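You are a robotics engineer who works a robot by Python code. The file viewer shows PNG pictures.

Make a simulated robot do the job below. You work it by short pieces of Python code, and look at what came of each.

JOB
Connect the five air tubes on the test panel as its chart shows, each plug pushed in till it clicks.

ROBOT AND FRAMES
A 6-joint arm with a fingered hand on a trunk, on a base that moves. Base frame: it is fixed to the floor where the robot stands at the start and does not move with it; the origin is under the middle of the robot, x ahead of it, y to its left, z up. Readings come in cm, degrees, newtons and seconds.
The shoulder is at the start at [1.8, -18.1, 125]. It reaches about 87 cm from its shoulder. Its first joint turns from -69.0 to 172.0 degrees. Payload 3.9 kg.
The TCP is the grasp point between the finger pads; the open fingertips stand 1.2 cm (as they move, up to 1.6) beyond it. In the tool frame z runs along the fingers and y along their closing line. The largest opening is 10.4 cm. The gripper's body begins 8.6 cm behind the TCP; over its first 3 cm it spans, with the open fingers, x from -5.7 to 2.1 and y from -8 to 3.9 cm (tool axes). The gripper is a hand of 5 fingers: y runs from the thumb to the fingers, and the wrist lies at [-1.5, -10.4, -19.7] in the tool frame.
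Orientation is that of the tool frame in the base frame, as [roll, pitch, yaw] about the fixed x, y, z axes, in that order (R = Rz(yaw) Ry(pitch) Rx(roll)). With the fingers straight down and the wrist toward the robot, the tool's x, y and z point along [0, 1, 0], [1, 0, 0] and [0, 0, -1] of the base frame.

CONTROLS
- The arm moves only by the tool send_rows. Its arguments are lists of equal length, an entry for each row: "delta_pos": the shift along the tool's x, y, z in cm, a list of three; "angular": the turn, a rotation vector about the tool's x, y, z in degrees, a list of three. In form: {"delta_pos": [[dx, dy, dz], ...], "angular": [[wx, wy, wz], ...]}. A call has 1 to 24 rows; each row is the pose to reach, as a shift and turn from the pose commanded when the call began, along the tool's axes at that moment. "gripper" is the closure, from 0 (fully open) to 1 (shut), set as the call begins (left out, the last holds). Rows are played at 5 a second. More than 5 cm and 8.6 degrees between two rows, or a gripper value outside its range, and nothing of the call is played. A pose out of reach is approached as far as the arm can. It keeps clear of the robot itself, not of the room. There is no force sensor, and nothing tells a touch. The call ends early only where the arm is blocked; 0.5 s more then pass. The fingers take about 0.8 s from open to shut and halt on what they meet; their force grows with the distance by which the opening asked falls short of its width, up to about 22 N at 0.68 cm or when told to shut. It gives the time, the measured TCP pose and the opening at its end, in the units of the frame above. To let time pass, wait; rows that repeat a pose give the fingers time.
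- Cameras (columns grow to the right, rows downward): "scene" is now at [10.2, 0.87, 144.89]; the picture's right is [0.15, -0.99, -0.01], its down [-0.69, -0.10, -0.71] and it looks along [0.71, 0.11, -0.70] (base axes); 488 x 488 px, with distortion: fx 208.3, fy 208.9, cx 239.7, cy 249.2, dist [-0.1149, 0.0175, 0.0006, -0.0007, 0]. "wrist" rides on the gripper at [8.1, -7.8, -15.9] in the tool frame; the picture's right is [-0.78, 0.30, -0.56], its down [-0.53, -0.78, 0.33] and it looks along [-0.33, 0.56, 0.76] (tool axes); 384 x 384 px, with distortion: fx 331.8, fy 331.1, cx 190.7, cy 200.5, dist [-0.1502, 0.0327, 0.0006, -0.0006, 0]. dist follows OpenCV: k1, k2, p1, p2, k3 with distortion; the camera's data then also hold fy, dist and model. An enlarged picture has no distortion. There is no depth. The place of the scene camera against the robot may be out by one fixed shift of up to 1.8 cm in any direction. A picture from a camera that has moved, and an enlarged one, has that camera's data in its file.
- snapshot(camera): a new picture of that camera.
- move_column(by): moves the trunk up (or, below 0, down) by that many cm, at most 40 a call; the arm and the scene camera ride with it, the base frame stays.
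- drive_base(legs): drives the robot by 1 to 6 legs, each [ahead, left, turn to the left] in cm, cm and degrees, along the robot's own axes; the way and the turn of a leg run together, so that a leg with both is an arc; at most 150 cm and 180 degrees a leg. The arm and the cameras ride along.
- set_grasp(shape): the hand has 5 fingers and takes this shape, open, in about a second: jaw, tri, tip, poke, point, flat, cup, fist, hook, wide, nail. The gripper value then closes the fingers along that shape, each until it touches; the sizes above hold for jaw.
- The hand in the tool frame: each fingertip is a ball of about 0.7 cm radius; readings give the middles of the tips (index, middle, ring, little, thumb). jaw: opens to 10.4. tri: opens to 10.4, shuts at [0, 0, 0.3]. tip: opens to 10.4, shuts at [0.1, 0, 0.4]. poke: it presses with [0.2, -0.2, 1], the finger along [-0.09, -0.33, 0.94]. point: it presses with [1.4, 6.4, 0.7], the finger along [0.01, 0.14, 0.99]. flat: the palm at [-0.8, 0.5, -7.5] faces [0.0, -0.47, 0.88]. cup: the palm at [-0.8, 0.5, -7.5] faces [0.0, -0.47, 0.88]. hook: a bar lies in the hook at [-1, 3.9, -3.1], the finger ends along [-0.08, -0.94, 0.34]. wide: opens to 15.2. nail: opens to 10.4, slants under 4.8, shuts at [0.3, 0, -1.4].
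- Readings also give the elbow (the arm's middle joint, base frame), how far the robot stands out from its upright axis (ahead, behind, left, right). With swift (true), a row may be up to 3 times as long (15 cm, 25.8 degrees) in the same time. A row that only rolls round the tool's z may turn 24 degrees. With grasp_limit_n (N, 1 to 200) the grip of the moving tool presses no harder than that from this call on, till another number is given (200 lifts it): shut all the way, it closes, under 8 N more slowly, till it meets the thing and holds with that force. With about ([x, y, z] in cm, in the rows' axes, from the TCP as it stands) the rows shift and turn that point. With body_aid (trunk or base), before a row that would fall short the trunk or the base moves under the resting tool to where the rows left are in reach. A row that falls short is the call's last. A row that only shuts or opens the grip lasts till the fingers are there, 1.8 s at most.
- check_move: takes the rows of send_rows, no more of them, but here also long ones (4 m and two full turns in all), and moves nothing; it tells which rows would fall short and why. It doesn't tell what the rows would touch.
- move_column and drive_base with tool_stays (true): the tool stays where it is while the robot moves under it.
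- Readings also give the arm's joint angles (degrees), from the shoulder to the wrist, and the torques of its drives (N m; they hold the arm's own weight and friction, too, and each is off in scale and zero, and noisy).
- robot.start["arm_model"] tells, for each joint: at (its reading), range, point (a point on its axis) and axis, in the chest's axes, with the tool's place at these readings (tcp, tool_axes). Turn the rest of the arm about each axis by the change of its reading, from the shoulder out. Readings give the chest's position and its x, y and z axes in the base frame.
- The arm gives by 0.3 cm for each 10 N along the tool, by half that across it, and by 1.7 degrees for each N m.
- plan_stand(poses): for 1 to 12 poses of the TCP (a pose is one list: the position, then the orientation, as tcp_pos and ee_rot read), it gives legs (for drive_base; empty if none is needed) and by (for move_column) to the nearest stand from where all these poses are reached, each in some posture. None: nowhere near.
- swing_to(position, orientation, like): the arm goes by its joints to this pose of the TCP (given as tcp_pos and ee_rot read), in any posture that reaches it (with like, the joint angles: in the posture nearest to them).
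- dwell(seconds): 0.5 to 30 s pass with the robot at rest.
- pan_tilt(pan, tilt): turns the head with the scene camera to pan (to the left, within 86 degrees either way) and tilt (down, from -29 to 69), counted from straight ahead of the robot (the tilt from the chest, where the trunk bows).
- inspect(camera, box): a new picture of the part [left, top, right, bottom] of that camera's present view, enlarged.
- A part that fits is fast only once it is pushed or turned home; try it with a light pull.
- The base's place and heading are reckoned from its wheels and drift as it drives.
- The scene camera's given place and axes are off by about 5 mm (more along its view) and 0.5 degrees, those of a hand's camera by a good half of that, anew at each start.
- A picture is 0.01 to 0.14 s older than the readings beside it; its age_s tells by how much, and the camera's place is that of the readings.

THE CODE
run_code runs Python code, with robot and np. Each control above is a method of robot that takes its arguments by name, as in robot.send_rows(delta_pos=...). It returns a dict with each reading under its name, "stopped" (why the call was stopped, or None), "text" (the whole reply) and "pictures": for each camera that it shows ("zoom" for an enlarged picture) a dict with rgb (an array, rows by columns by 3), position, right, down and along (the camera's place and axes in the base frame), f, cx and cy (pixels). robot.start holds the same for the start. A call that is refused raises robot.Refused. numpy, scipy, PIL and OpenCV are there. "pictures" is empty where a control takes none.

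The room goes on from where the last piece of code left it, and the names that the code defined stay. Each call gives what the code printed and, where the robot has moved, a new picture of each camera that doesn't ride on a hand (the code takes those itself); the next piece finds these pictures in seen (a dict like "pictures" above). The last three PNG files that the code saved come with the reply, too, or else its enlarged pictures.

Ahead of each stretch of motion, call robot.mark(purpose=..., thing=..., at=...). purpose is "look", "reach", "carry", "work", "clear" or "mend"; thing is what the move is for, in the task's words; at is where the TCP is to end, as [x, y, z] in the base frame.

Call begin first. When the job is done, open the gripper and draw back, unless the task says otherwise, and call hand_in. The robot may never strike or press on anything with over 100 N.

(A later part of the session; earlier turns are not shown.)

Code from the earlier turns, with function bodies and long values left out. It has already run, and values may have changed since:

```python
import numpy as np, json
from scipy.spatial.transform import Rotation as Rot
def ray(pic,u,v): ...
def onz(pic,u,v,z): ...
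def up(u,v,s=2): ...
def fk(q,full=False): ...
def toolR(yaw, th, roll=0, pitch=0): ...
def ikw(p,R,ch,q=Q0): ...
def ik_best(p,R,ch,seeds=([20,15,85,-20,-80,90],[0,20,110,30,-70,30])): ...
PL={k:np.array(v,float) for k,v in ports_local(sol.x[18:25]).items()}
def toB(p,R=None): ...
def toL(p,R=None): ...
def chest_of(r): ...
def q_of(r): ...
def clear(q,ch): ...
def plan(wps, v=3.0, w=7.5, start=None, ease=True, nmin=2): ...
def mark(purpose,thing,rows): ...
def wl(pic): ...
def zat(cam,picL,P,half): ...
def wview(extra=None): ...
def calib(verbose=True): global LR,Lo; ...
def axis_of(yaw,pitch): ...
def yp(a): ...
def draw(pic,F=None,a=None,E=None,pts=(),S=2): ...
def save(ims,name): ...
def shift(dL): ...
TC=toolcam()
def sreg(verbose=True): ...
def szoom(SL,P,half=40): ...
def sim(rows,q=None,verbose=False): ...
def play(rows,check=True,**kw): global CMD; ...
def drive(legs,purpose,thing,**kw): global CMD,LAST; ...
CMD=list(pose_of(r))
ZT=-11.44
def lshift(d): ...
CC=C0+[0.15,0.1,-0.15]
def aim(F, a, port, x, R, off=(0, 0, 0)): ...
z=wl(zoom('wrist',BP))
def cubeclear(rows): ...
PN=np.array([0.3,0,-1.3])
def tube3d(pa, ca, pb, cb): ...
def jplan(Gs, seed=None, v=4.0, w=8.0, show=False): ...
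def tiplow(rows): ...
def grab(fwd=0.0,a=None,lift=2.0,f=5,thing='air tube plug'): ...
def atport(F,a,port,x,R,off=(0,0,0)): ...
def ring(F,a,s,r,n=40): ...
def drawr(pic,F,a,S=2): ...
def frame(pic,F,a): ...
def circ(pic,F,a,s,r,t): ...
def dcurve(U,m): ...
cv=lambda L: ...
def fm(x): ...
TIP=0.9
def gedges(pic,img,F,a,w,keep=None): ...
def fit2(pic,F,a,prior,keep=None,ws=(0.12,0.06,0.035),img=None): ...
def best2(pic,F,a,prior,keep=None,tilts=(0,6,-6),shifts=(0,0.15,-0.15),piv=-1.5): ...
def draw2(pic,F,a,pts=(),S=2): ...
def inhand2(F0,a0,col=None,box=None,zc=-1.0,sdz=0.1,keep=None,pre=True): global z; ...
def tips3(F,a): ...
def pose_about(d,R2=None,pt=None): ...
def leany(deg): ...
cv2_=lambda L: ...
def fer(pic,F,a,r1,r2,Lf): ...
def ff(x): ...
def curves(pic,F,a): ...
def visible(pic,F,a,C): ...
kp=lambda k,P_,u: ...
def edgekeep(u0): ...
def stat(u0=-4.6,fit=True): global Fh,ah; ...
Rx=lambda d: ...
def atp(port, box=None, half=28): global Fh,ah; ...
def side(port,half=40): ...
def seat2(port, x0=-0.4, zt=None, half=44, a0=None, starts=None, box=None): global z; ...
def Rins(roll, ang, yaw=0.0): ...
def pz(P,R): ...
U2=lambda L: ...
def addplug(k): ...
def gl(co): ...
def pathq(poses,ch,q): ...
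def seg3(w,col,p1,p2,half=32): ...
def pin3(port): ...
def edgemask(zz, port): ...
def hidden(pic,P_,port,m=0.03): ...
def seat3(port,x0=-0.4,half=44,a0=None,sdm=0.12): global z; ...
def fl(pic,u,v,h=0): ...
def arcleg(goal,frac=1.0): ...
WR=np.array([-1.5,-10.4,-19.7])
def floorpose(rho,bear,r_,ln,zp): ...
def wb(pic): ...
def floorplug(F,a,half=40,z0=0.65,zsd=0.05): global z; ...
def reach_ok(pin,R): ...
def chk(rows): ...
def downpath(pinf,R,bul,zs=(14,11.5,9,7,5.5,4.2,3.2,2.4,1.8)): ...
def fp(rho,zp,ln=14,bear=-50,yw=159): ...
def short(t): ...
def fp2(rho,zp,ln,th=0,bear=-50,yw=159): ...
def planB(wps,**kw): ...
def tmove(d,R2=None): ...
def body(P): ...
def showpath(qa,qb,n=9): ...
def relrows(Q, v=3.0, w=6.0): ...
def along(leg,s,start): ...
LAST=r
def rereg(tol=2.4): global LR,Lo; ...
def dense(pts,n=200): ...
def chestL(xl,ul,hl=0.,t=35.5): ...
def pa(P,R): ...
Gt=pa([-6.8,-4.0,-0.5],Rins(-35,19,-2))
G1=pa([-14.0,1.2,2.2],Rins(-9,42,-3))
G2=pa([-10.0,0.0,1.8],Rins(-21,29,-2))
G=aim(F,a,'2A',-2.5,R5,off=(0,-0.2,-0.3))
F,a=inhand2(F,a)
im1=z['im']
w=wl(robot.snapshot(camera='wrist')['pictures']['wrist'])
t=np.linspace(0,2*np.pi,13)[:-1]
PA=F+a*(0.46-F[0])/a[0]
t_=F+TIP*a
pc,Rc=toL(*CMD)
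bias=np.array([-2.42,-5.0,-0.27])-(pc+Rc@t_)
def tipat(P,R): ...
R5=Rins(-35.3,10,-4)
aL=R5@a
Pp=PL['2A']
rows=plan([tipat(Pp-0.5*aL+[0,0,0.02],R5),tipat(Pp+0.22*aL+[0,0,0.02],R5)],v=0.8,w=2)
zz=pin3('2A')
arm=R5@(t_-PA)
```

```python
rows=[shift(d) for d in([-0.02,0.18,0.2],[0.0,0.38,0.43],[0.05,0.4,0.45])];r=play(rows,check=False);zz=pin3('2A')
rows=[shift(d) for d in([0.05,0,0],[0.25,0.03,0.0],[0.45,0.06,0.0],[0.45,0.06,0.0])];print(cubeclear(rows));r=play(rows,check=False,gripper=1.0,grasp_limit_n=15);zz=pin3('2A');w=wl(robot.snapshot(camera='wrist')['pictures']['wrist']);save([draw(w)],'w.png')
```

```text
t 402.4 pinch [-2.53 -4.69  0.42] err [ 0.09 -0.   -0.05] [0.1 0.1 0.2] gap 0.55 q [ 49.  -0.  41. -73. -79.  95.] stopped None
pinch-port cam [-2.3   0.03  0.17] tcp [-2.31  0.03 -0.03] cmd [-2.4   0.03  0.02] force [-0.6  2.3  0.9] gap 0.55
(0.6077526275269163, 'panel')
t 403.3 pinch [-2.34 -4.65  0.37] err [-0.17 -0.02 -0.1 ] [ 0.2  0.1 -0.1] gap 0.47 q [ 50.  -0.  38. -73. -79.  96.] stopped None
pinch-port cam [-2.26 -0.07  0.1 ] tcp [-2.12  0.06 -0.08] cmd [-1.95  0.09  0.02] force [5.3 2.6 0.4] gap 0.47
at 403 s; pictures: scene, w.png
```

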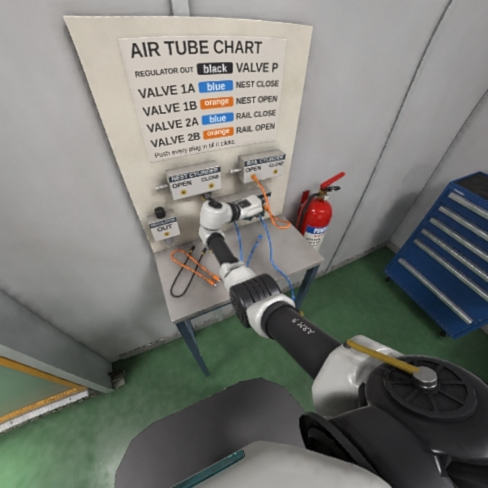

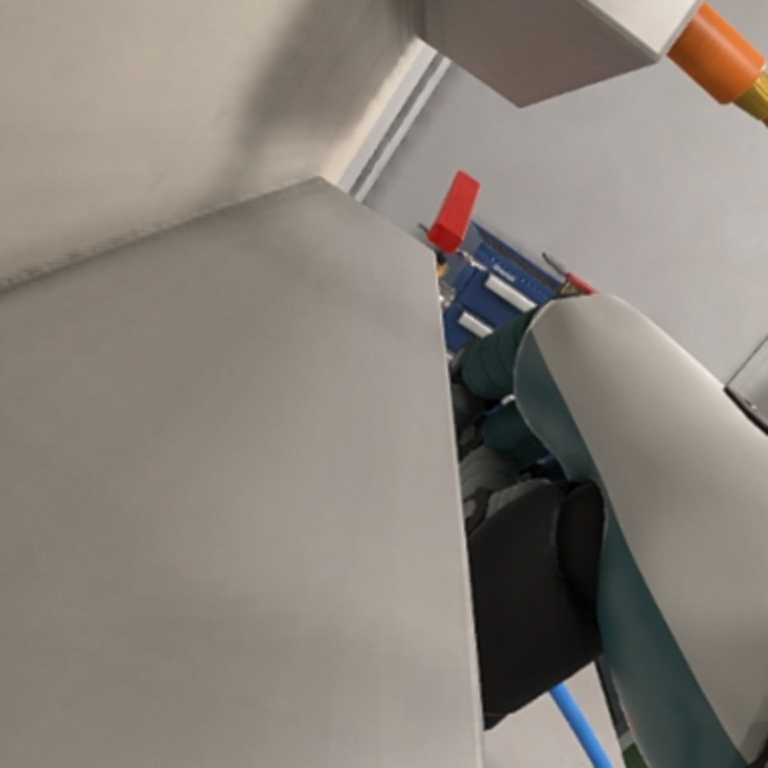

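```python
rows=[shift(d) for d in([0.2,0.03,0.02],[0.45,0.07,0.04],[0.45,0.07,0.04])];print(cubeclear(rows));r=play(rows,check=False,gripper=1.0,grasp_limit_n=18);zz=pin3('2A')
```

```text
(0.15775262752692232, 'panel')
t 404.3 pinch [-1.92 -4.76  0.48] err [-0.2  -0.2  -0.03] [ 0.2  0.1 -0.1] gap 0.46 q [ 51.  -0.  36. -73. -79.  97.] stopped None
pinch-port cam [-2.04 -0.01  0.23] tcp [-1.7  -0.04  0.03] cmd [-1.5   0.16  0.06] force [9.4 3.9 0.2] gap 0.46
at 405 s; pictures: scene, 1400_zoom.png
```

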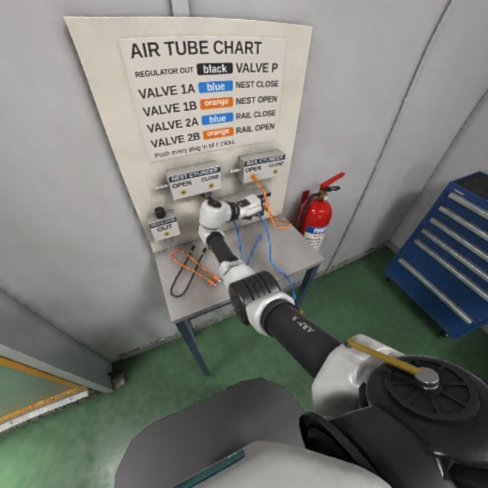

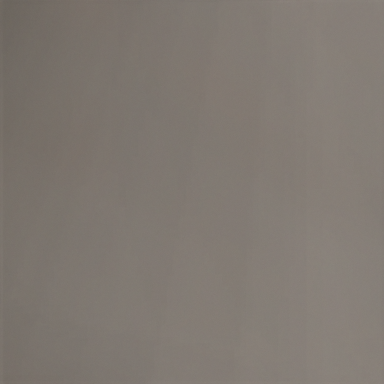

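```python
PA=np.array([0.46,-0.12,-0.6]);G=pose_about([-0.42,-0.08,-0.02],leany(10));rows=[shift([-0.35,-0.08,0])]+plan([G],v=1,w=3.5,start=shift([-0.35,-0.08,0]));print(cubeclear(rows),(G[0]+G[1]@TC[0]).round(2));mark('look','blue plug at valve 2A',rows);r=play(rows+[rows[-1]],check=False,gripper=1.0,grasp_limit_n=6)
FS,aS=seat3('2A',-0.4);save([z['im']],'z.png');print(z['position'])
```

```text
(0.5077526275269237, 'panel') [-0.38 11.26  9.14]
t 405.9 pinch [-1.99 -4.66  0.36] err [ 0.27  0.02 -0.08] [0.2 0.  0.3] gap 0.59 q [ 43.   0.  50. -72. -72.  97.] stopped None
seat 2A edges [] Fx -0.43 mouth off [-0.01  0.2 ] yaw,pitch [2. 6.] across 4.1 along 4.8 pp [-0.51  0.86] score 63/98 | tool F [ 1.68  0.04 -0.16] [0.97 0.1  0.24] at pinch [ 0.46 -0.09 -0.46] force [-1.   0.7  0.3]
[-0.017 11.513  9.745]
at 406 s; pictures: scene, z.png
```

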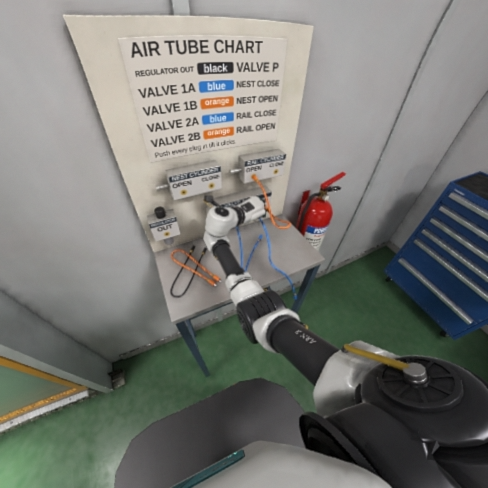

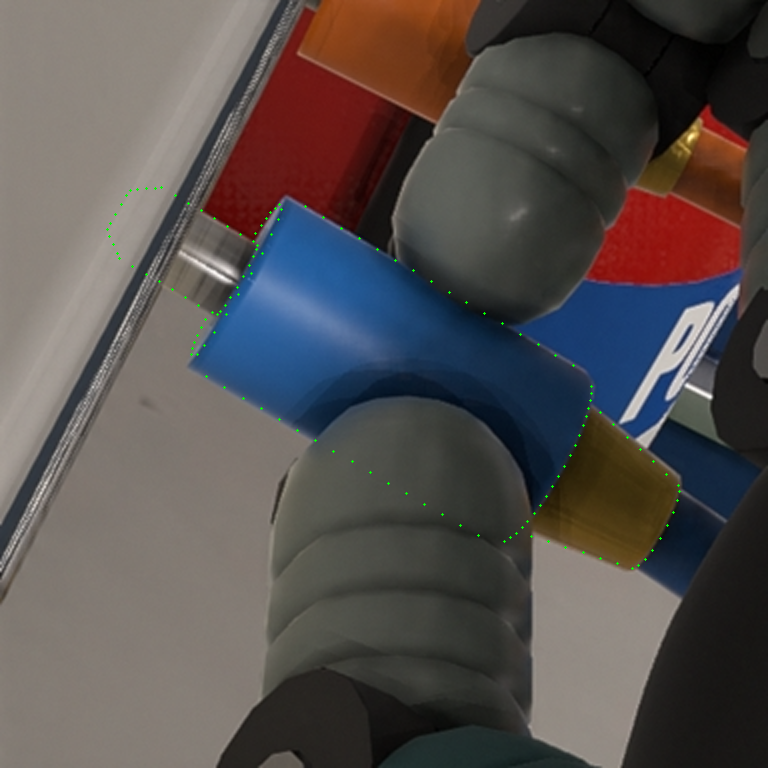

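```python
PD=np.array([0.46,-0.05,-1.35]);R4=Rins(-35,15,0);G=(PL['2A']+[-0.46-1.9,0.0,-0.2]-R4@PD,R4)
rows=plan([G],v=0.5,w=3);print(len(rows),cubeclear(rows),cubeclear([toB(G[0]+[1.0,0.15,0.3],R4)]))
r=play([shift([0,0,0])]*3,check=False,gripper=0.82);mark('reach','blue plug at valve 2A',rows);r=play(rows+[rows[-1]],check=False)
print(LAST['fingertips'][0],LAST['fingertips'][4]);T0q=np.array(LAST['joint torques'])
FS,aS=seat3('2A',-0.46,a0=axis_of(0,5));save([z['im']],'z.png');print(z['position'])
```

```text
4 (0.6317354408921998, 'nest') (0.7309080335871379, 'nest')
t 408.3 pinch [-2.12 -4.55  0.42] err [ 0.14  0.12 -0.02] [-0.   0.2  0.2] gap 1.91 q [ 43.   0.  51. -72. -72.  97.] stopped None
t 409.5 pinch [-2.47 -4.77 -0.21] err [0.03 0.12 0.03] [0.3 0.2 0.1] gap 1.91 q [ 47.  -0.  42. -73. -78. 101.] stopped None
[0.28, 1.71, -1.19] [0.39, -1.81, -1.58]
seat 2A edges [(-0.13, 27)] Fx -0.46 mouth off [ 0.02 -0.03] yaw,pitch [-0.4  3.5] across 3.3 along 1.4 pp [-0.49  0.87] score 11/12 | tool F [ 2.48  0.   -0.89] [0.98 0.04 0.21] at pinch [ 0.46 -0.09 -1.33] force [0. 0. 0.]
[ 1.466 10.818  8.806]
at 410 s; pictures: scene, z.png
```

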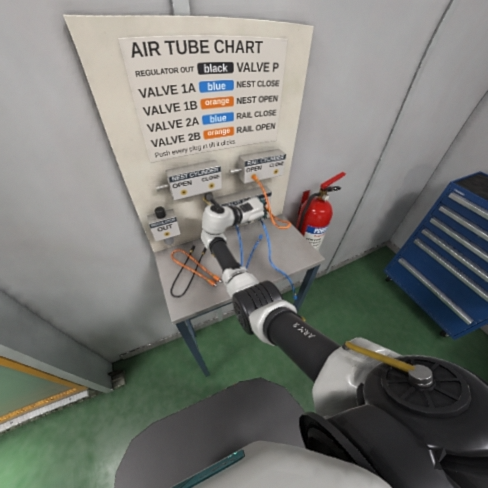

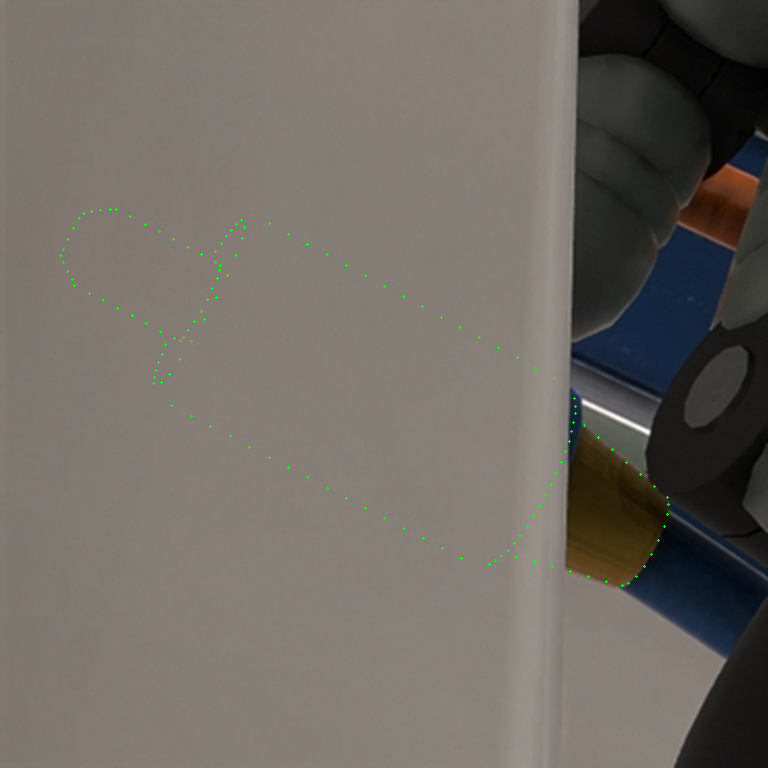

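```python
r=play([shift([0.1,0,0])]*4,check=False,gripper=1.0,grasp_limit_n=18);print(LAST['fingertips'][0],LAST['fingertips'][4]);PA=np.array([0.46,-0.05,-1.35]);zz=pin3('2A')
rows=[shift(d) for d in([0.03,0.08,0.14],[0.4,0.16,0.17],[0.75,0.24,0.2],[1.0,0.28,0.2],[1.0,0.28,0.2],[1.0,0.28,0.2],[0.55,0.15,0.17])];print(cubeclear(rows));mark('work','blue air tube plug into valve 2A',rows);r=play(rows,check=False);zz=pin3('2A')
FS,aS=seat3('2A',-0.1);save([z['im']],'z.png')
```

```text
t 410.9 pinch [-2.49 -5.11 -0.09] err [-0.1  -0.21  0.15] [ 0.3  0.3 -0.4] gap 0.84 q [ 48.  -0.  42. -73. -78. 102.] stopped None
[0.9, 1.0, -1.35] [0.34, -1.12, -1.64]
pinch-port cam [-2.58 -0.12  0.02] tcp [-2.35 -0.22 -0.05] cmd [-2.26 -0.   -0.2 ] force [2.9 6.5 0.1] gap 0.84
(0.8014731574618343, 'panel')
t 412.7 pinch [-1.88 -4.9  -0.17] err [-0.03 -0.15 -0.1 ] [0.3 0.1 0.2] gap 0.69 q [ 49.  -0.  39. -74. -77. 103.] stopped None
pinch-port cam [-1.82  0.03  0.08] tcp [-1.74 -0.01 -0.13] cmd [-1.71  0.15 -0.03] force [5.2 2.7 1.4] gap 0.69
seat 2A edges [(-0.03, 23)] Fx -0.10 mouth off [0. 0.] yaw,pitch [0. 0.] across 0.0 along 0.0 pp [-0.5   0.86] score 0/0 | tool F [ 2.13 -0.07 -0.82] [0.97 0.   0.26] at pinch [ 0.46 -0.07 -1.27] force [5.2 2.7 1.4]
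at 413 s; pictures: scene, z.png
```

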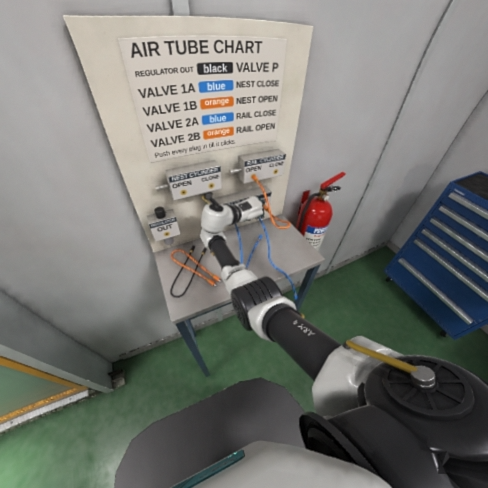

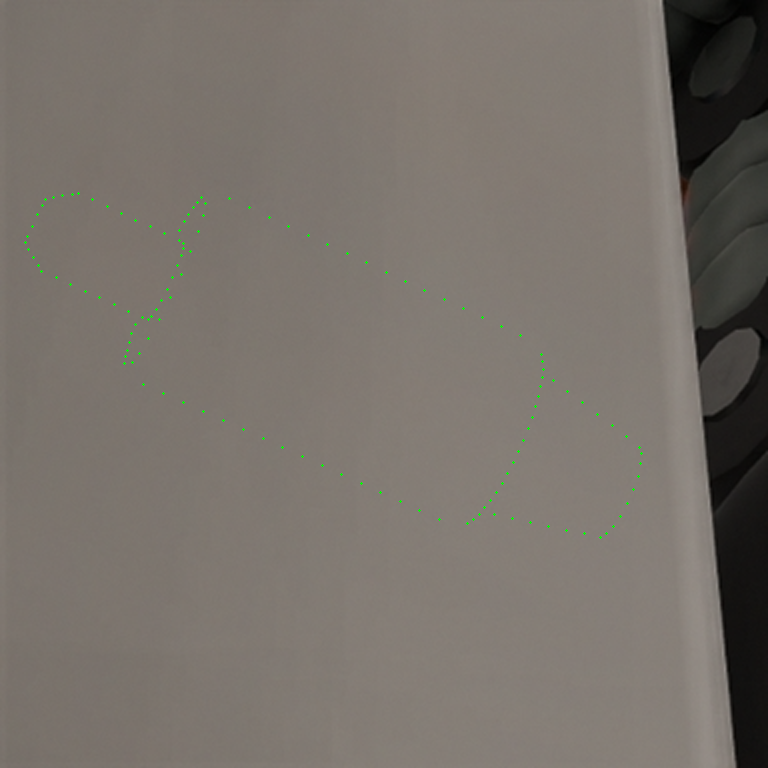

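```python
rows=[shift([-0.35,-0.08,0]),shift([-0.72,-0.14,0])];mark('work','blue plug at valve 2A, light pull',rows);r=play(rows+[rows[-1]],check=False);zz=pin3('2A')
FS,aS=seat3('2A',-0.1);save([z['im']],'z.png')
```

```text
t 413.5 pinch [-2.19 -4.61 -0.15] err [ 0.39  0.27 -0.08] [0.3 0.2 0.2] gap 0.64 q [ 47.  -0.  42. -73. -78. 101.] stopped None
pinch-port cam [-1.96  0.18  0.09] tcp [-2.04  0.28 -0.11] cmd [-2.43  0.01 -0.03] force [-8.   2.   1.8] gap 0.64
seat 2A edges [(-0.15, 28)] Fx -0.37 mouth off [-0.03  0.05] yaw,pitch [ 5.5 -4.5] across -6.6 along 2.5 pp [-0.5   0.87] score 3/6 | tool F [ 2.1   0.17 -0.76] [ 0.96 -0.12  0.27] at pinch [ 0.46  0.38 -1.22] force [-8.   2.   1.8]
at 414 s; pictures: scene, z.png
```

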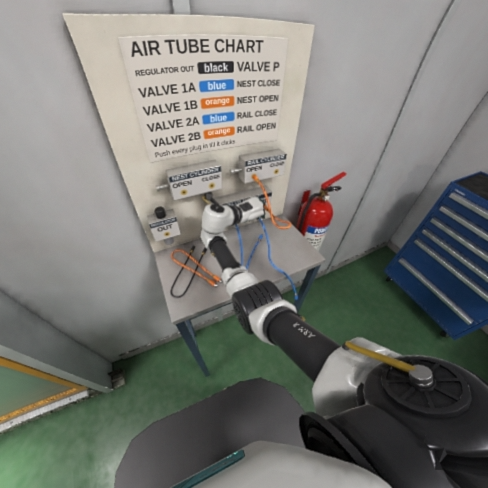

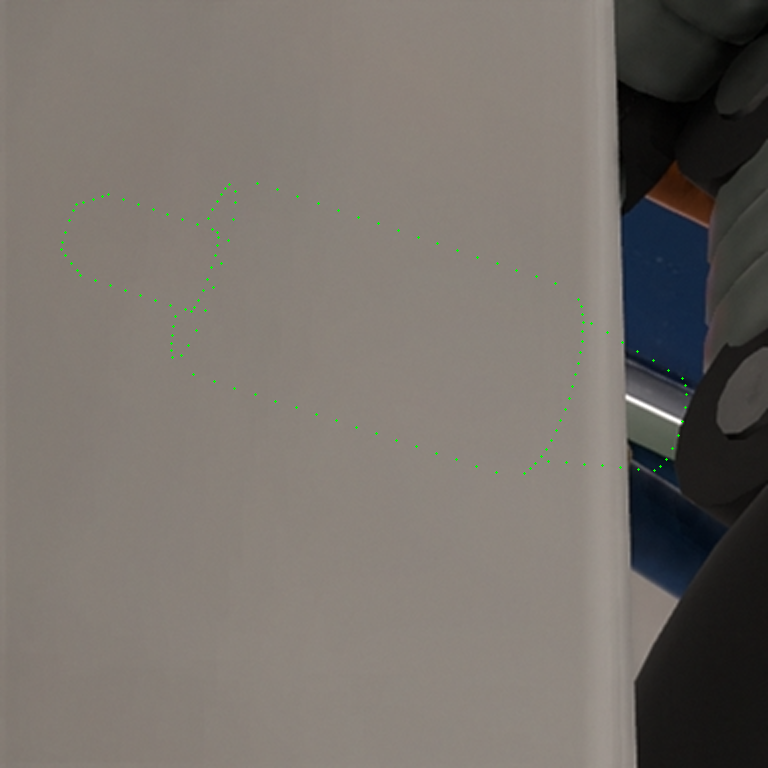

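```python
r=play([shift([0.35,0,0])]*3,check=False,gripper=0.76);addplug('2A')
W=[lshift([-2.5,0.3,0.3]),pa([-7.0,-3.2,1.8],Rins(-32,19,-2)),pa([-10.5,0.0,3.5],Rins(-20,27,-2))];rows=plan(W,v=2.5,w=6);t=chk(rows);print(cubeclear(rows),t);assert t.startswith('every')
mark('clear','blue plug at valve 2A',rows);r=play(rows)
pic=wview();w=wl(pic);zz=wl(zat('wrist',w,PL['2A']+[-1.2,0,0],36));save([draw(w),draw(zz)],'w.png');SL=sreg();sz=szoom(SL,[-24,-6,-18],44);save([draw(sz)],'s.png')
```

```text
t 414.6 pinch [-2.2  -4.64 -0.13] err [ 0.02  0.24 -0.05] [0.2 0.3 0.2] gap 2.57 q [ 48.  -0.  41. -73. -77. 102.] stopped None
(0.7984379705635369, 'nest') every row is in reach
rows 6 clear (0.4, 'cam', 'nest') margin 19 err 0.01 maxdq 12 q2max 0 q [ 29.  -4.  89. -58. -82.  83.] OK
t 416.4 pinch [-10.56   0.02   3.6 ] err [0.06 0.12 0.19] [0.2 0.1 0.1] gap 2.55 q [ 29.  -5.  88. -58. -82.  83.] stopped None
ports seen ['1B']
scene reg ['NC', 'NO', 'RC', 'REG'] [-0.07  0.03  0.15] [ 0.08 -0.03  0.15] rms 0.48
at 416 s; pictures: scene, w.png, s.png
```

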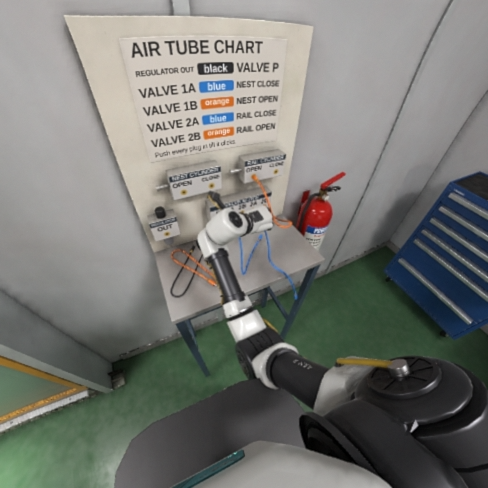

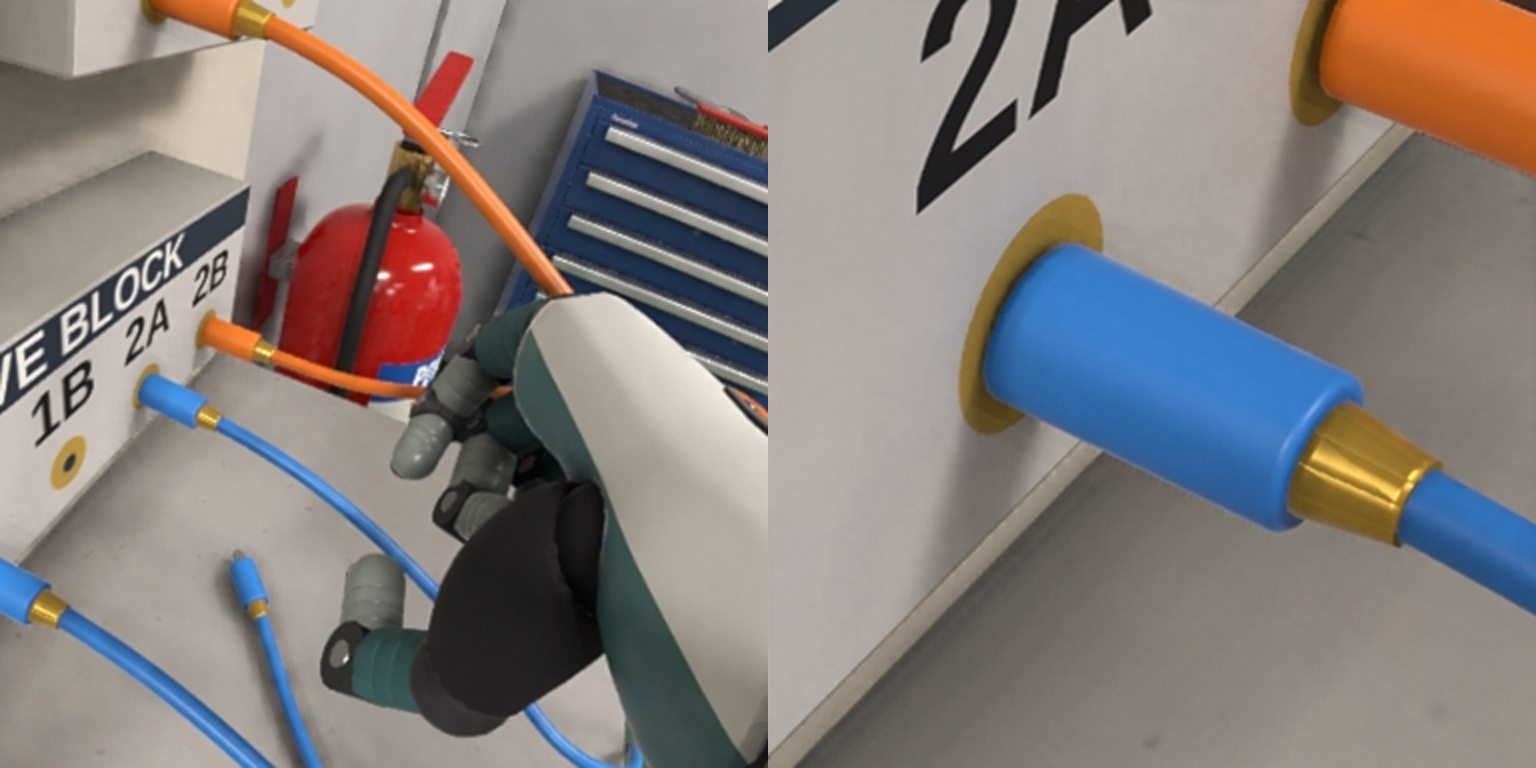

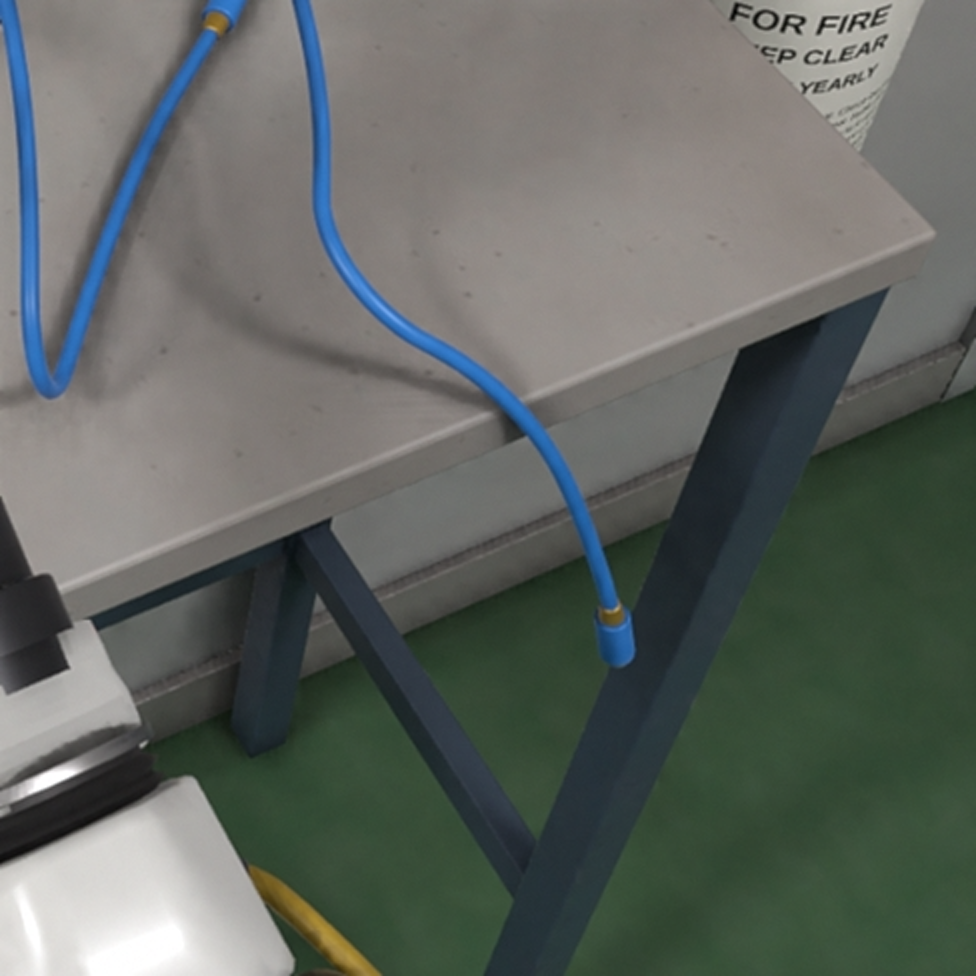

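```python
o,d=ray(sz,*up(615,640));z6=szoom(SL,o+80*d,14);save([draw(z6)],'z.png');print(onz(sz,*up(505,400),ZT+0.3).round(1),o.round(1),d.round(3),z6['f'])
for t in (70,74,78,82): print(t,(o+t*d).round(1))
```

```text
[-25.3  -5.1 -11.1] [-57.3  28.4  47.8] [ 0.327 -0.445 -0.833] 2620.5
70 [-34.4  -2.8 -10.5]
74 [-33.1  -4.6 -13.8]
78 [-31.8  -6.4 -17.2]
82 [-30.5  -8.1 -20.5]
at 416 s; pictures: z.png
```

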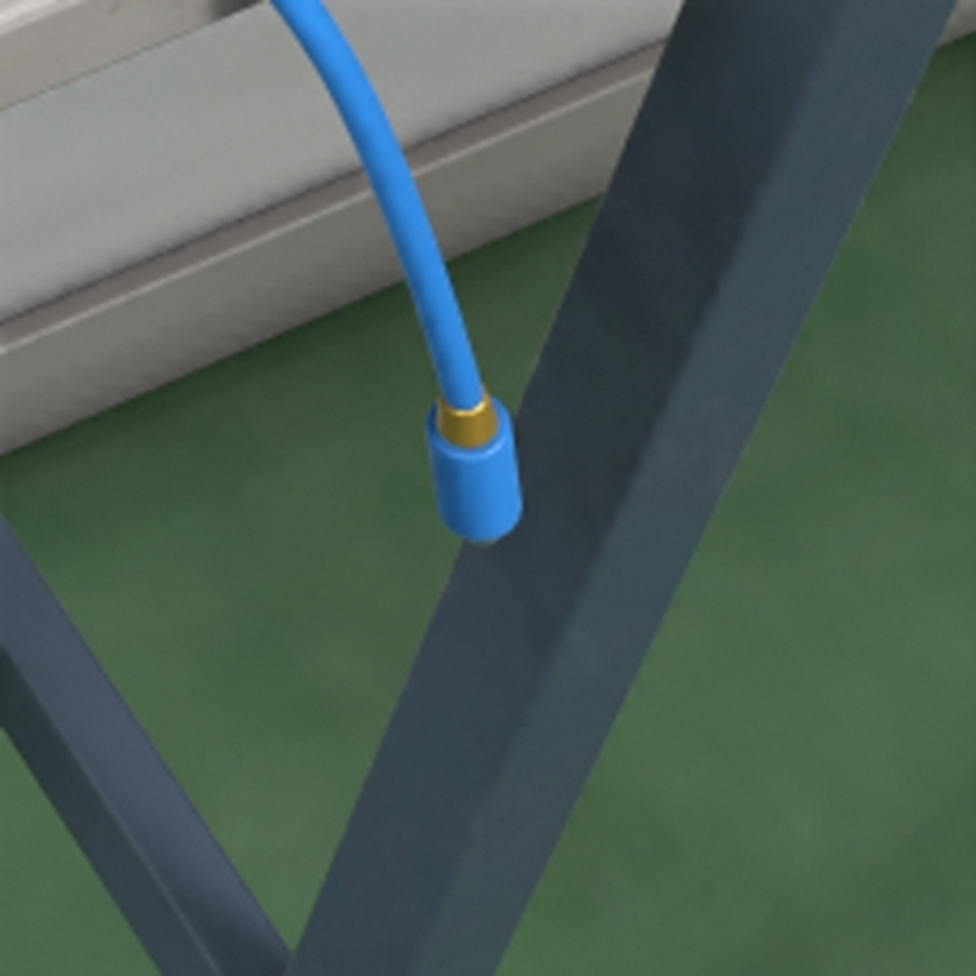

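```python
o,d1=ray(z6,*up(482,510));o,d2=ray(z6,*up(468,425));F0=o+79.3*d1;a0=F0-(o+77.3*d2);a0/=np.linalg.norm(a0)
b=best2(z6,F0,a0,lambda F_,a_:np.r_[(F_-F0)/3],tilts=(0,8,-8),shifts=(0,));Fg,ag=b[0],b[1];print(F0.round(1),a0.round(2),Fg.round(2),ag.round(2),yp(ag),b[2]);save([draw2(z6,Fg,ag)],'z.png')
def Raxis(a,psi):
    # tool x along a; psi turns the hand round it (0: fingers point at the table)
    e=np.array([1.,0,0])-a[0]*a;e/=np.linalg.norm(e);zt=Rot.from_rotvec(a*np.radians(psi)).apply(e);return np.c_[a,np.cross(zt,a),zt]
ch=chest_of(LAST)
for psi in range(-180,180,30):
    R=Raxis(ag,psi);G=(Fg-1.9*ag-R@PD,R);out=[]
    for sd in ([0,10,70,-30,-60,-100],[0,10,70,30,-60,100],[0,10,70,-30,-60,0],[0,10,70,90,-60,0],[0,10,70,-90,-60,0],[0,30,70,30,-60,-160]):
        q,er=ikw(*toB(*G),ch,sd)
        if er<0.1 and q[4]<0 and not any(np.abs(q-o_).max()<3 for o_ in out): out.append(q)
    print(psi,'fingers',R[:,2].round(1),'wrist',(G[0]+R@WR).round(0),[(q.round(0).tolist(),clear(q,ch)) for q in out])
```

```text
[-31.7  -6.9 -18.4] [-0.14 -0.25 -0.96] [-29.1  -10.35 -25.02] [-0.16 -0.23 -0.96] [-125.316  -73.898] 76.11242603145672
-180 fingers [-1.   0.   0.2] wrist [-10.  -0. -27.] []
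-150 fingers [-0.9  0.5  0. ] wrist [ -8. -10. -25.] []
-120 fingers [-0.5  0.9 -0.1] wrist [-11. -21. -22.] []
-90 fingers [ 0.   1.  -0.2] wrist [-18. -28. -19.] []
-60 fingers [ 0.5  0.8 -0.3] wrist [-29. -30. -16.] []
-30 fingers [ 0.9  0.5 -0.2] wrist [-39. -27. -15.] []
0 fingers [ 1.  -0.  -0.2] wrist [-47. -19. -16.] [([-11.0, 47.0, 65.0, 147.0, -53.0, 150.0], (np.float64(7.5), 'little', 'table'))]
30 fingers [ 0.9 -0.5 -0. ] wrist [-49.  -8. -18.] []
60 fingers [ 0.5 -0.9  0.1] wrist [-46.   2. -21.] [([-14.0, 23.0, 66.0, -130.0, -36.0, 58.0], (np.float64(5.8), 'little', 'table'))]
90 fingers [ 0.  -1.   0.2] wrist [-39.   9. -24.] [([1.0, 10.0, 47.0, -115.0, -62.0, 40.0], (np.float64(5.4), 'little', 'table'))]
120 fingers [-0.5 -0.8  0.3] wrist [-28.  11. -26.] []
150 fingers [-0.9 -0.5  0.2] wrist [-18.   8. -27.] []
at 416 s; pictures: z.png
```

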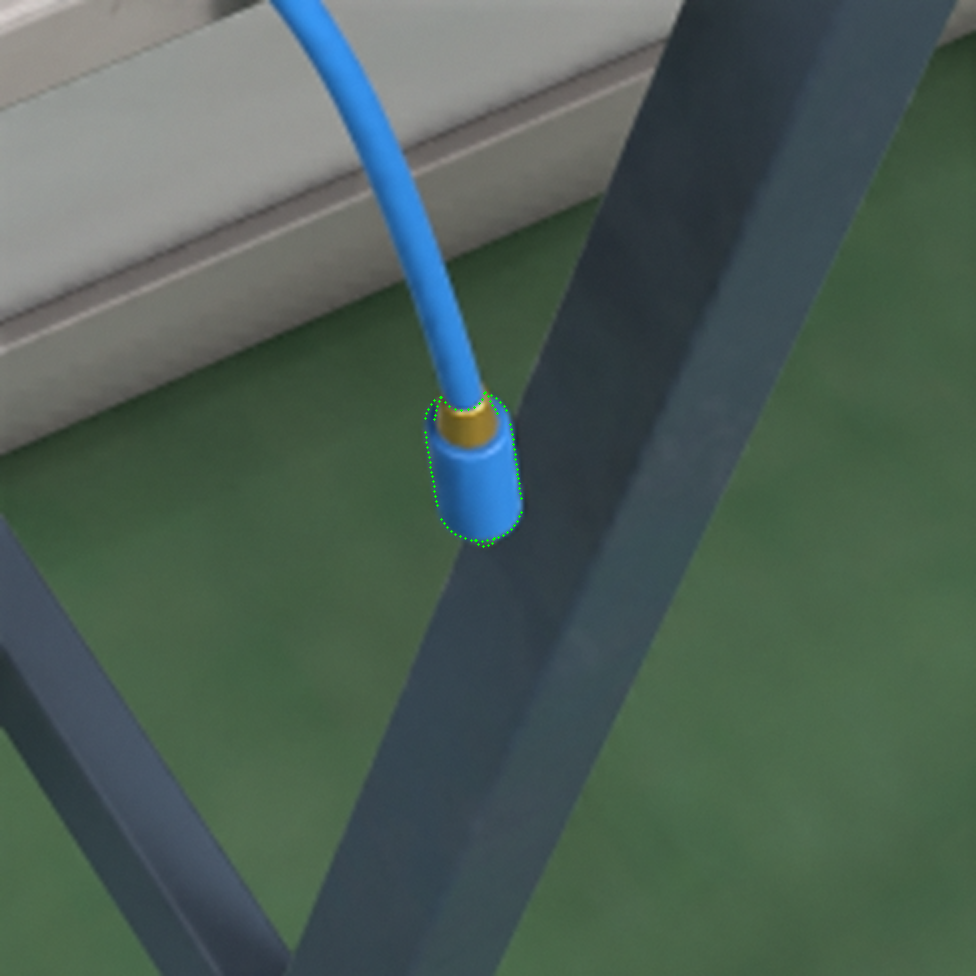

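```python
Ry=lambda d:Rot.from_euler('y',d,degrees=True).as_matrix()
RP=Raxis(ag,85)@Ry(8);print(RP.T@ag);Gp=(Fg-1.9*ag-RP@PD,RP);Gpre=(Gp[0]-5*RP[:,2],RP);qp,er=ikw(*toB(*Gpre),ch,[1,10,47,-115,-62,40]);print(qp.round(0),er)
qa=q_of(LAST)
def showq(Q):
    for q in Q:
        p,R=fk(q);P_,R_=toL(ch[1]@p+ch[0],ch[1]@R);print('  ',(P_+R_@PN).round(0),'cam',(P_+R_@CC).round(0),'wrist',(P_+R_@WR).round(0),q.round(0),clear(q,ch))
showq([qa+(qp-qa)*s_ for s_ in np.linspace(0,1,8)])
```

```text
[ 0.99  -0.     0.139]
[  -5.    6.   60. -110.  -55.   34.] 0.015596740906338946
   [-11.   0.   4.] cam [-11.  14.  17.] wrist [-21.  15.  15.] [ 29.  -5.  88. -58. -82.  83.] (np.float64(8.4), 'cam', 'nest')
   [-13.  -1.  -0.] cam [-11.  15.  10.] wrist [-21.  15.  10.] [ 24.  -3.  84. -66. -78.  76.] (np.float64(8.8), 'cam', 'nest')
   [-15.  -3.  -4.] cam [-12.  15.   2.] wrist [-23.  15.   4.] [ 19.  -2.  80. -73. -74.  69.] (np.float64(8.3), 'thumb', 'table')
   [-17.  -4.  -8.] cam [-15.  15.  -6.] wrist [-25.  15.  -1.] [ 15.  -0.  76. -81. -70.  62.] (np.float64(2.9), 'cam', 'table')
   [-20.  -5. -11.] cam [-19.  15. -14.] wrist [-27.  15.  -7.] [ 10.   1.  72. -88. -66.  55.] (np.float64(-2.3), 'cam', 'table')
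   [-22.  -5. -15.] cam [-25.  13. -21.] wrist [-31.  14. -12.] [  5.   3.  68. -95. -62.  48.] (np.float64(-3.8), 'palm', 'table')
   [-26.  -5. -19.] cam [-32.  12. -27.] wrist [-35.  14. -17.] [  -0.    4.   64. -103.  -59.   41.] (np.float64(-1.6), 'palm', 'table')
   [-29.  -5. -23.] cam [-40.   9. -31.] wrist [-40.  13. -21.] [  -5.    6.   60. -110.  -55.   34.] (np.float64(5.1), 'palm', 'table')
at 416 s; pictures: none, as the robot has not moved
```

```python
def pn(P,R): return np.array(P,float)-R@PN,R
W1=pn([-19,2.5,3.5],toolR(35,12,-12));W2=pn([-29,1,-3],toolR(80,-22,-8));W3=pn([-31,-3,-14],toolR(88,-62,-4))
Qs=[qa];q=qa
for G in (W1,W2,W3):
    q,er=ikw(*toB(*G),ch,q);print(q.round(0),round(er,2));Qs.append(q)
rows=jplan(Qs[1:]+[Gpre],seed=qp,v=3.5,w=7.5,show=True);print(len(rows),chk(rows[:24]),cubeclear(rows));sim(rows)
```

```text
[ 18.  -1. 118. -32. -93.  44.] 0.0
[ -4.   7. 133. -20. -85.   1.] 0.01
[-15.   1. 102. -68. -51.  12.] 0.01
[-11.4   0.1   3.7] [ 28.  -4.  92. -55. -83.  80.] (np.float64(9.2), 'cam', 'nest')
[-14.7   1.2   4.3] [ 25.  -3. 105. -43. -89.  65.] (np.float64(11.8), 'knuckle', 'plugRO')
[-17.8   2.3   3.9] [ 20.  -1. 115. -34. -93.  50.] (np.float64(14.0), 'knuckle', 'plugRO')
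[-20.6   2.5   2.7] [ 15.   1. 122. -29. -93.  36.] (np.float64(16.0), 'pip', 'plug1A')
[-23.2   2.1   1.2] [ 10.   3. 126. -25. -91.  23.] (np.float64(15.9), 'thumb', 'table')
[-26.    1.5  -0.5] [  4.   5. 130. -22. -89.  11.] (np.float64(14.6), 'thumb', 'table')
[-29.1   1.   -3.2] [ -4.   7. 133. -20. -85.   1.] (np.float64(12.1), 'pip', 'table')
[-30.   -1.9  -7.4] [-11.   4. 123. -36. -68.   4.] (np.float64(7.8), 'pip', 'table')
[-30.3  -2.9 -10.5] [-14.   2. 113. -53. -56.   8.] (np.float64(4.2), 'knuckle', 'table')
[-31.1  -3.  -14.3] [-15.   1. 101. -69. -51.  12.] (np.float64(1.3), 'knuckle', 'table')
[-31.5  -3.6 -18.2] [-14.   2.  87. -84. -51.  19.] (np.float64(2.2), 'knuckle', 'table')
[-30.2  -4.3 -22. ] [  -9.    4.   69. -102.  -53.   28.] (np.float64(4.1), 'palm', 'table')
[-29.   -5.  -23.4] [  -5.    6.   60. -110.  -55.   34.] (np.float64(5.1), 'palm', 'table')
25 would fall short: row 18, 19, 20, 21, 22, 23, 24 (row 18: the arm would meet the robot's body; short by 1.5 cm and 7.0 degrees; another posture of the arm reaches the last pose; with body_aid the robot looks for a place from which the rows are in reach) (9.89982103231986, 'nest')
rows 25 clear (1.3, 'knuckle', 'table') margin 11 err 0.01 maxdq 9 q2max 7 q [  -5.    6.   60. -110.  -55.   34.] OK
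at 416 s; pictures: scene
```

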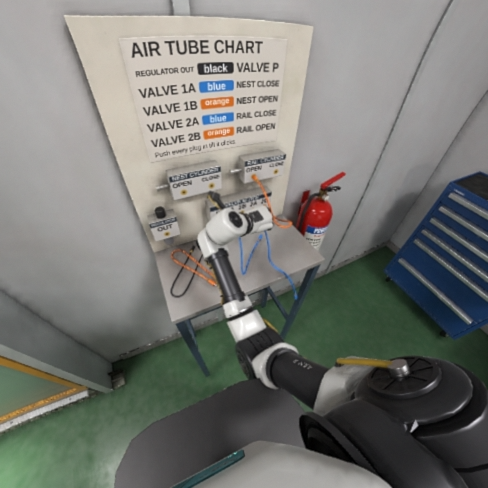

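```python
PA=PD.copy();seq=[W1,W2,W3,Gpre,Gp];rc=[pa([-22,-10,14],Rins(0,35,0)),pa([-7,-13,14],Rins(0,14,0)),pa([-1.6,-13,14],Rins(0,12,0))]
for xl,ul,hl in((-70,38,0),(-70,42,0),(-72,36,0),(-69,38,6),(-72,33,10),(-73,28,18),(-74,24,25)):
    c_=chestL(xl,ul,hl);q,er=ik_best(*toB(*seq[0]),c_,seeds=[[18,5,118,-30,-90,44]]);print(xl,ul,hl,q.round(0),pathq(seq,c_,q));q,er=ik_best(*toB(*rc[0]),c_,seeds=[[50,5,70,-20,-90,80]]);print('     RC',q.round(0),pathq(rc,c_,q))
```

```text
-70 38 0 [ 21.  10. 112. -22. -92.  49.] [[-2, 22, 128, -9, -84, 11], [-11, 9, 98, -60, -52, 12], [0, 10, 53, -109, -52, 37], [2, 16, 50, -107, -49, 40]]
     RC [  23.   43.  117.    6. -106.  101.] [[67, 19, 50, -24, -93, 73], 'fail']
-70 42 0 [ 20.  19. 112. -13. -91.  54.] [[-7, 37, 126, 0, -79, 23], [-11, 16, 96, -55, -52, 15], [1, 15, 51, -107, -50, 40], [3, 20, 46, -107, -47, 45]]
     RC [ 17.  55. 115.  17. -98. 109.] [[71, 22, 42, -22, -87, 72], 'fail']
-72 36 0 [ 24.   5. 108. -27. -90.  48.] [[3, 13, 124, -15, -84, 5], [-7, 5, 95, -63, -52, 11], [4, 8, 50, -110, -53, 36], [5, 13, 48, -108, -50, 39]]
     RC [  29.   32.  113.   -5. -107.   93.] [[70, 16, 44, -26, -90, 75], 'fail']
-69 38 6 [ 13.  23. 120. -14. -97.  61.] [[-20, 46, 134, -3, -82, 39], [-18, 15, 102, -57, -59, 19], [-6, 13, 58, -101, -56, 36], [-5, 19, 55, -98, -53, 39]]
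     RC [   4.   69.  127.   28. -105.  132.] ['fail']
-72 33 10 [ 17.  16. 117. -22. -98.  58.] [[-9, 26, 132, -13, -88, 23], [-14, 9, 100, -62, -62, 17], [-3, 10, 56, -100, -60, 33], [-4, 15, 55, -97, -57, 35]]
     RC [  12.   56.  126.   15. -115.  121.] [[59, 28, 62, -19, -102, 76], [76, 23, 30, -28, -87, 79]]
-73 28 18 [  13.   19.  120.  -24. -103.   65.] [[-12, 25, 134, -19, -93, 28], [-17, 8, 102, -64, -69, 20], [-6, 8, 59, -95, -67, 30], [-7, 14, 59, -91, -64, 32]]
     RC [   7.   57.  135.   23. -115.  135.] ['fail']
-74 24 25 [  10.   23.  122.  -24. -108.   71.] [[-14, 25, 136, -22, -98, 33], [-18, 7, 103, -64, -76, 23], [-7, 8, 60, -91, -73, 29], [-9, 13, 61, -86, -70, 30]]
     RC [  10.   50.  142.   23. -115.  138.] ['fail']
at 416 s; pictures: none, as the robot has not moved
```

```python
r=drive([[-11,3,0]],'clear','blue air tube');rereg();SL=sreg();print(toL(CMD[0]+CMD[1]@PN),toL(np.r_[LAST['robot x, y, heading'][:2],0]))
szA=z6;z6=szoom(SL,Fg-1.2*ag,14);b=best2(z6,Fg,ag,lambda F_,a_:np.r_[(F_-Fg)/2],tilts=(0,),shifts=(0,0.3,-0.3));print(b[0].round(2),b[1].round(2),b[2]);save([draw2(z6,b[0],b[1])],'z.png');Fg2,ag2=b[0],b[1]
ch=chest_of(LAST);qa=q_of(LAST);Qs=[qa];q=qa
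W2=pn([-30.5,2,-1],toolR(60,-12,-10));W3=pn([-32,-2,-14],toolR(85,-60,-4))
for G in (W2,W3):
    q,er=ikw(*toB(*G),ch,q);print(q.round(0),round(er,2));Qs.append(q)
rows=jplan(Qs[1:]+[Gpre],seed=qp,v=3.5,w=7.8,show=True);print(len(rows),chk(rows[:24]),cubeclear(rows));sim(rows)
```

```text
t 418.3 [-6.51, 51.75, -6.3] None gap 2.55
rereg ['1B', 'NC', 'NO', 'RC', 'REG'] [-0.05  0.26 -0.01  0.05] sd [0.11 0.13 0.07 0.15] rms 0.20 Lo [67.249  7.019 97.317] [ 0.143 -0.099 -6.13 ]
scene reg ['1B', 'NC', 'NO', 'RC', 'REG'] [-0.07  0.04  0.12] [ 0.07 -0.08  0.1 ] rms 0.39
[-21.413   2.846   3.562] [-78.268  36.348 -97.288]
[-28.51 -11.06 -26.27] [-0.17 -0.22 -0.96] 81.4116688771954
[ 16.   6. 114. -25. -89.  19.] 0.02
[  3.   3.  85. -63. -54.  10.] 0.0
[-21.8   2.7   3.7] [ 29.  -4.  91. -54. -83.  80.] (np.float64(17.5), 'thumb', 'table')
[-23.3   2.6   4.2] [ 27.  -0. 100. -42. -86.  64.] (np.float64(18.4), 'thumb', 'table')
[-25.1   2.8   4.1] [ 24.   3. 107. -33. -88.  49.] (np.float64(18.7), 'thumb', 'table')
[-27.1   2.7   3. ] [ 21.   5. 112. -27. -89.  34.] (np.float64(18.1), 'thumb', 'table')
[-29.7   2.1   0.1] [ 17.   6. 114. -25. -89.  22.] (np.float64(15.8), 'pip', 'table')
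[-31.3   0.3  -4.8] [ 11.   5. 108. -32. -80.  15.] (np.float64(11.0), 'pip', 'table')
[-31.3  -1.3  -8.2] [  7.   4. 101. -43. -67.  12.] (np.float64(7.5), 'pip', 'table')
[-31.4  -1.7 -11.6] [  4.   3.  92. -55. -57.  11.] (np.float64(3.5), 'knuckle', 'table')
[-32.4  -2.3 -15. ] [  3.   3.  82. -67. -54.  11.] (np.float64(2.2), 'knuckle', 'table')
[-33.1  -3.2 -18.3] [  5.   3.  69. -81. -54.  15.] (np.float64(3.5), 'knuckle', 'table')
[-31.5  -4.1 -22. ] [  11.    6.   48. -102.  -53.   29.] (np.float64(5.0), 'palm', 'table')
[-29.   -5.  -23.4] [  17.    8.   33. -115.  -53.   41.] (np.float64(5.1), 'palm', 'table')
23 every row is in reach (10.46162143134188, 'table')
rows 23 clear (2.1, 'knuckle', 'table') margin 13 err 0.01 maxdq 12 q2max 8 q [  17.    8.   33. -115.  -53.   41.] OK
at 418 s; pictures: scene, z.png
```

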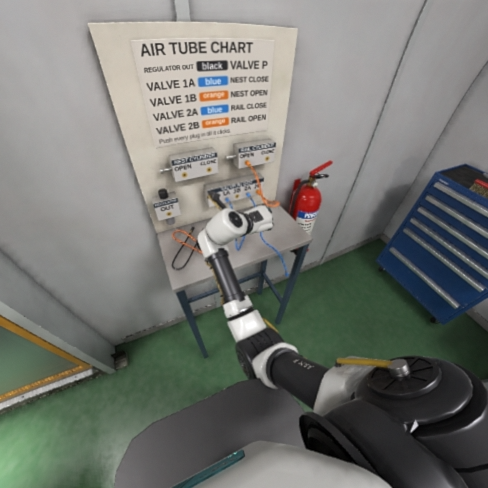

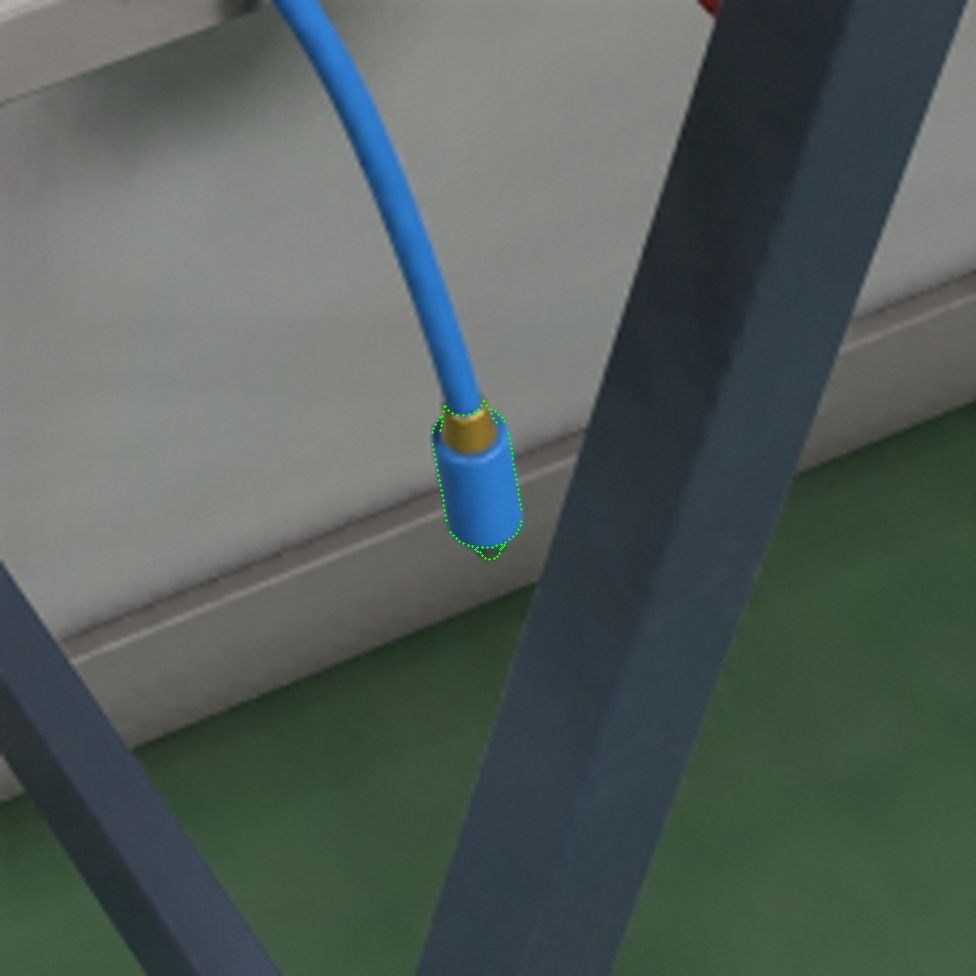

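```python
Fg,ag=Fg2,ag2;RP=Raxis(ag,80)@Ry(8);Gp=(Fg-1.9*ag-RP@PD,RP);Gpre=(Gp[0]-5.5*RP[:,2],RP)
rows=jplan(Qs[1:]+[Gpre],seed=[17,8,33,-115,-53,41],v=3.5,w=8);t=chk(rows[::2]+[toB(*Gpre),toB(*Gp)]);print(len(rows),t);sim(rows+[toB(*Gp)])
if t.startswith('every'):
    mark('reach','second plug of the blue tube',rows);r=play(rows,check=False,gripper=0.74)
    w=wl(robot.snapshot(camera='wrist')['pictures']['wrist']);zz=wl(zat('wrist',w,Fg-1.2*ag,56));save([draw(w),draw2(zz,Fg,ag)],'w.png')
```

```text
22 every row is in reach
rows 23 clear (2.0, 'knuckle', 'table') margin 8 err 0.02 maxdq 13 q2max 15 q [  19.   15.   28. -120.  -45.   50.] OK
t 423.0 pinch [-28.86  -5.27 -24.91] err [ 0.03 -0.02 -0.32] [-0.2 -0.1 -0.3] gap 2.69 q [  15.    9.   35. -117.  -48.   43.] stopped None
at 423 s; pictures: scene, w.png
```

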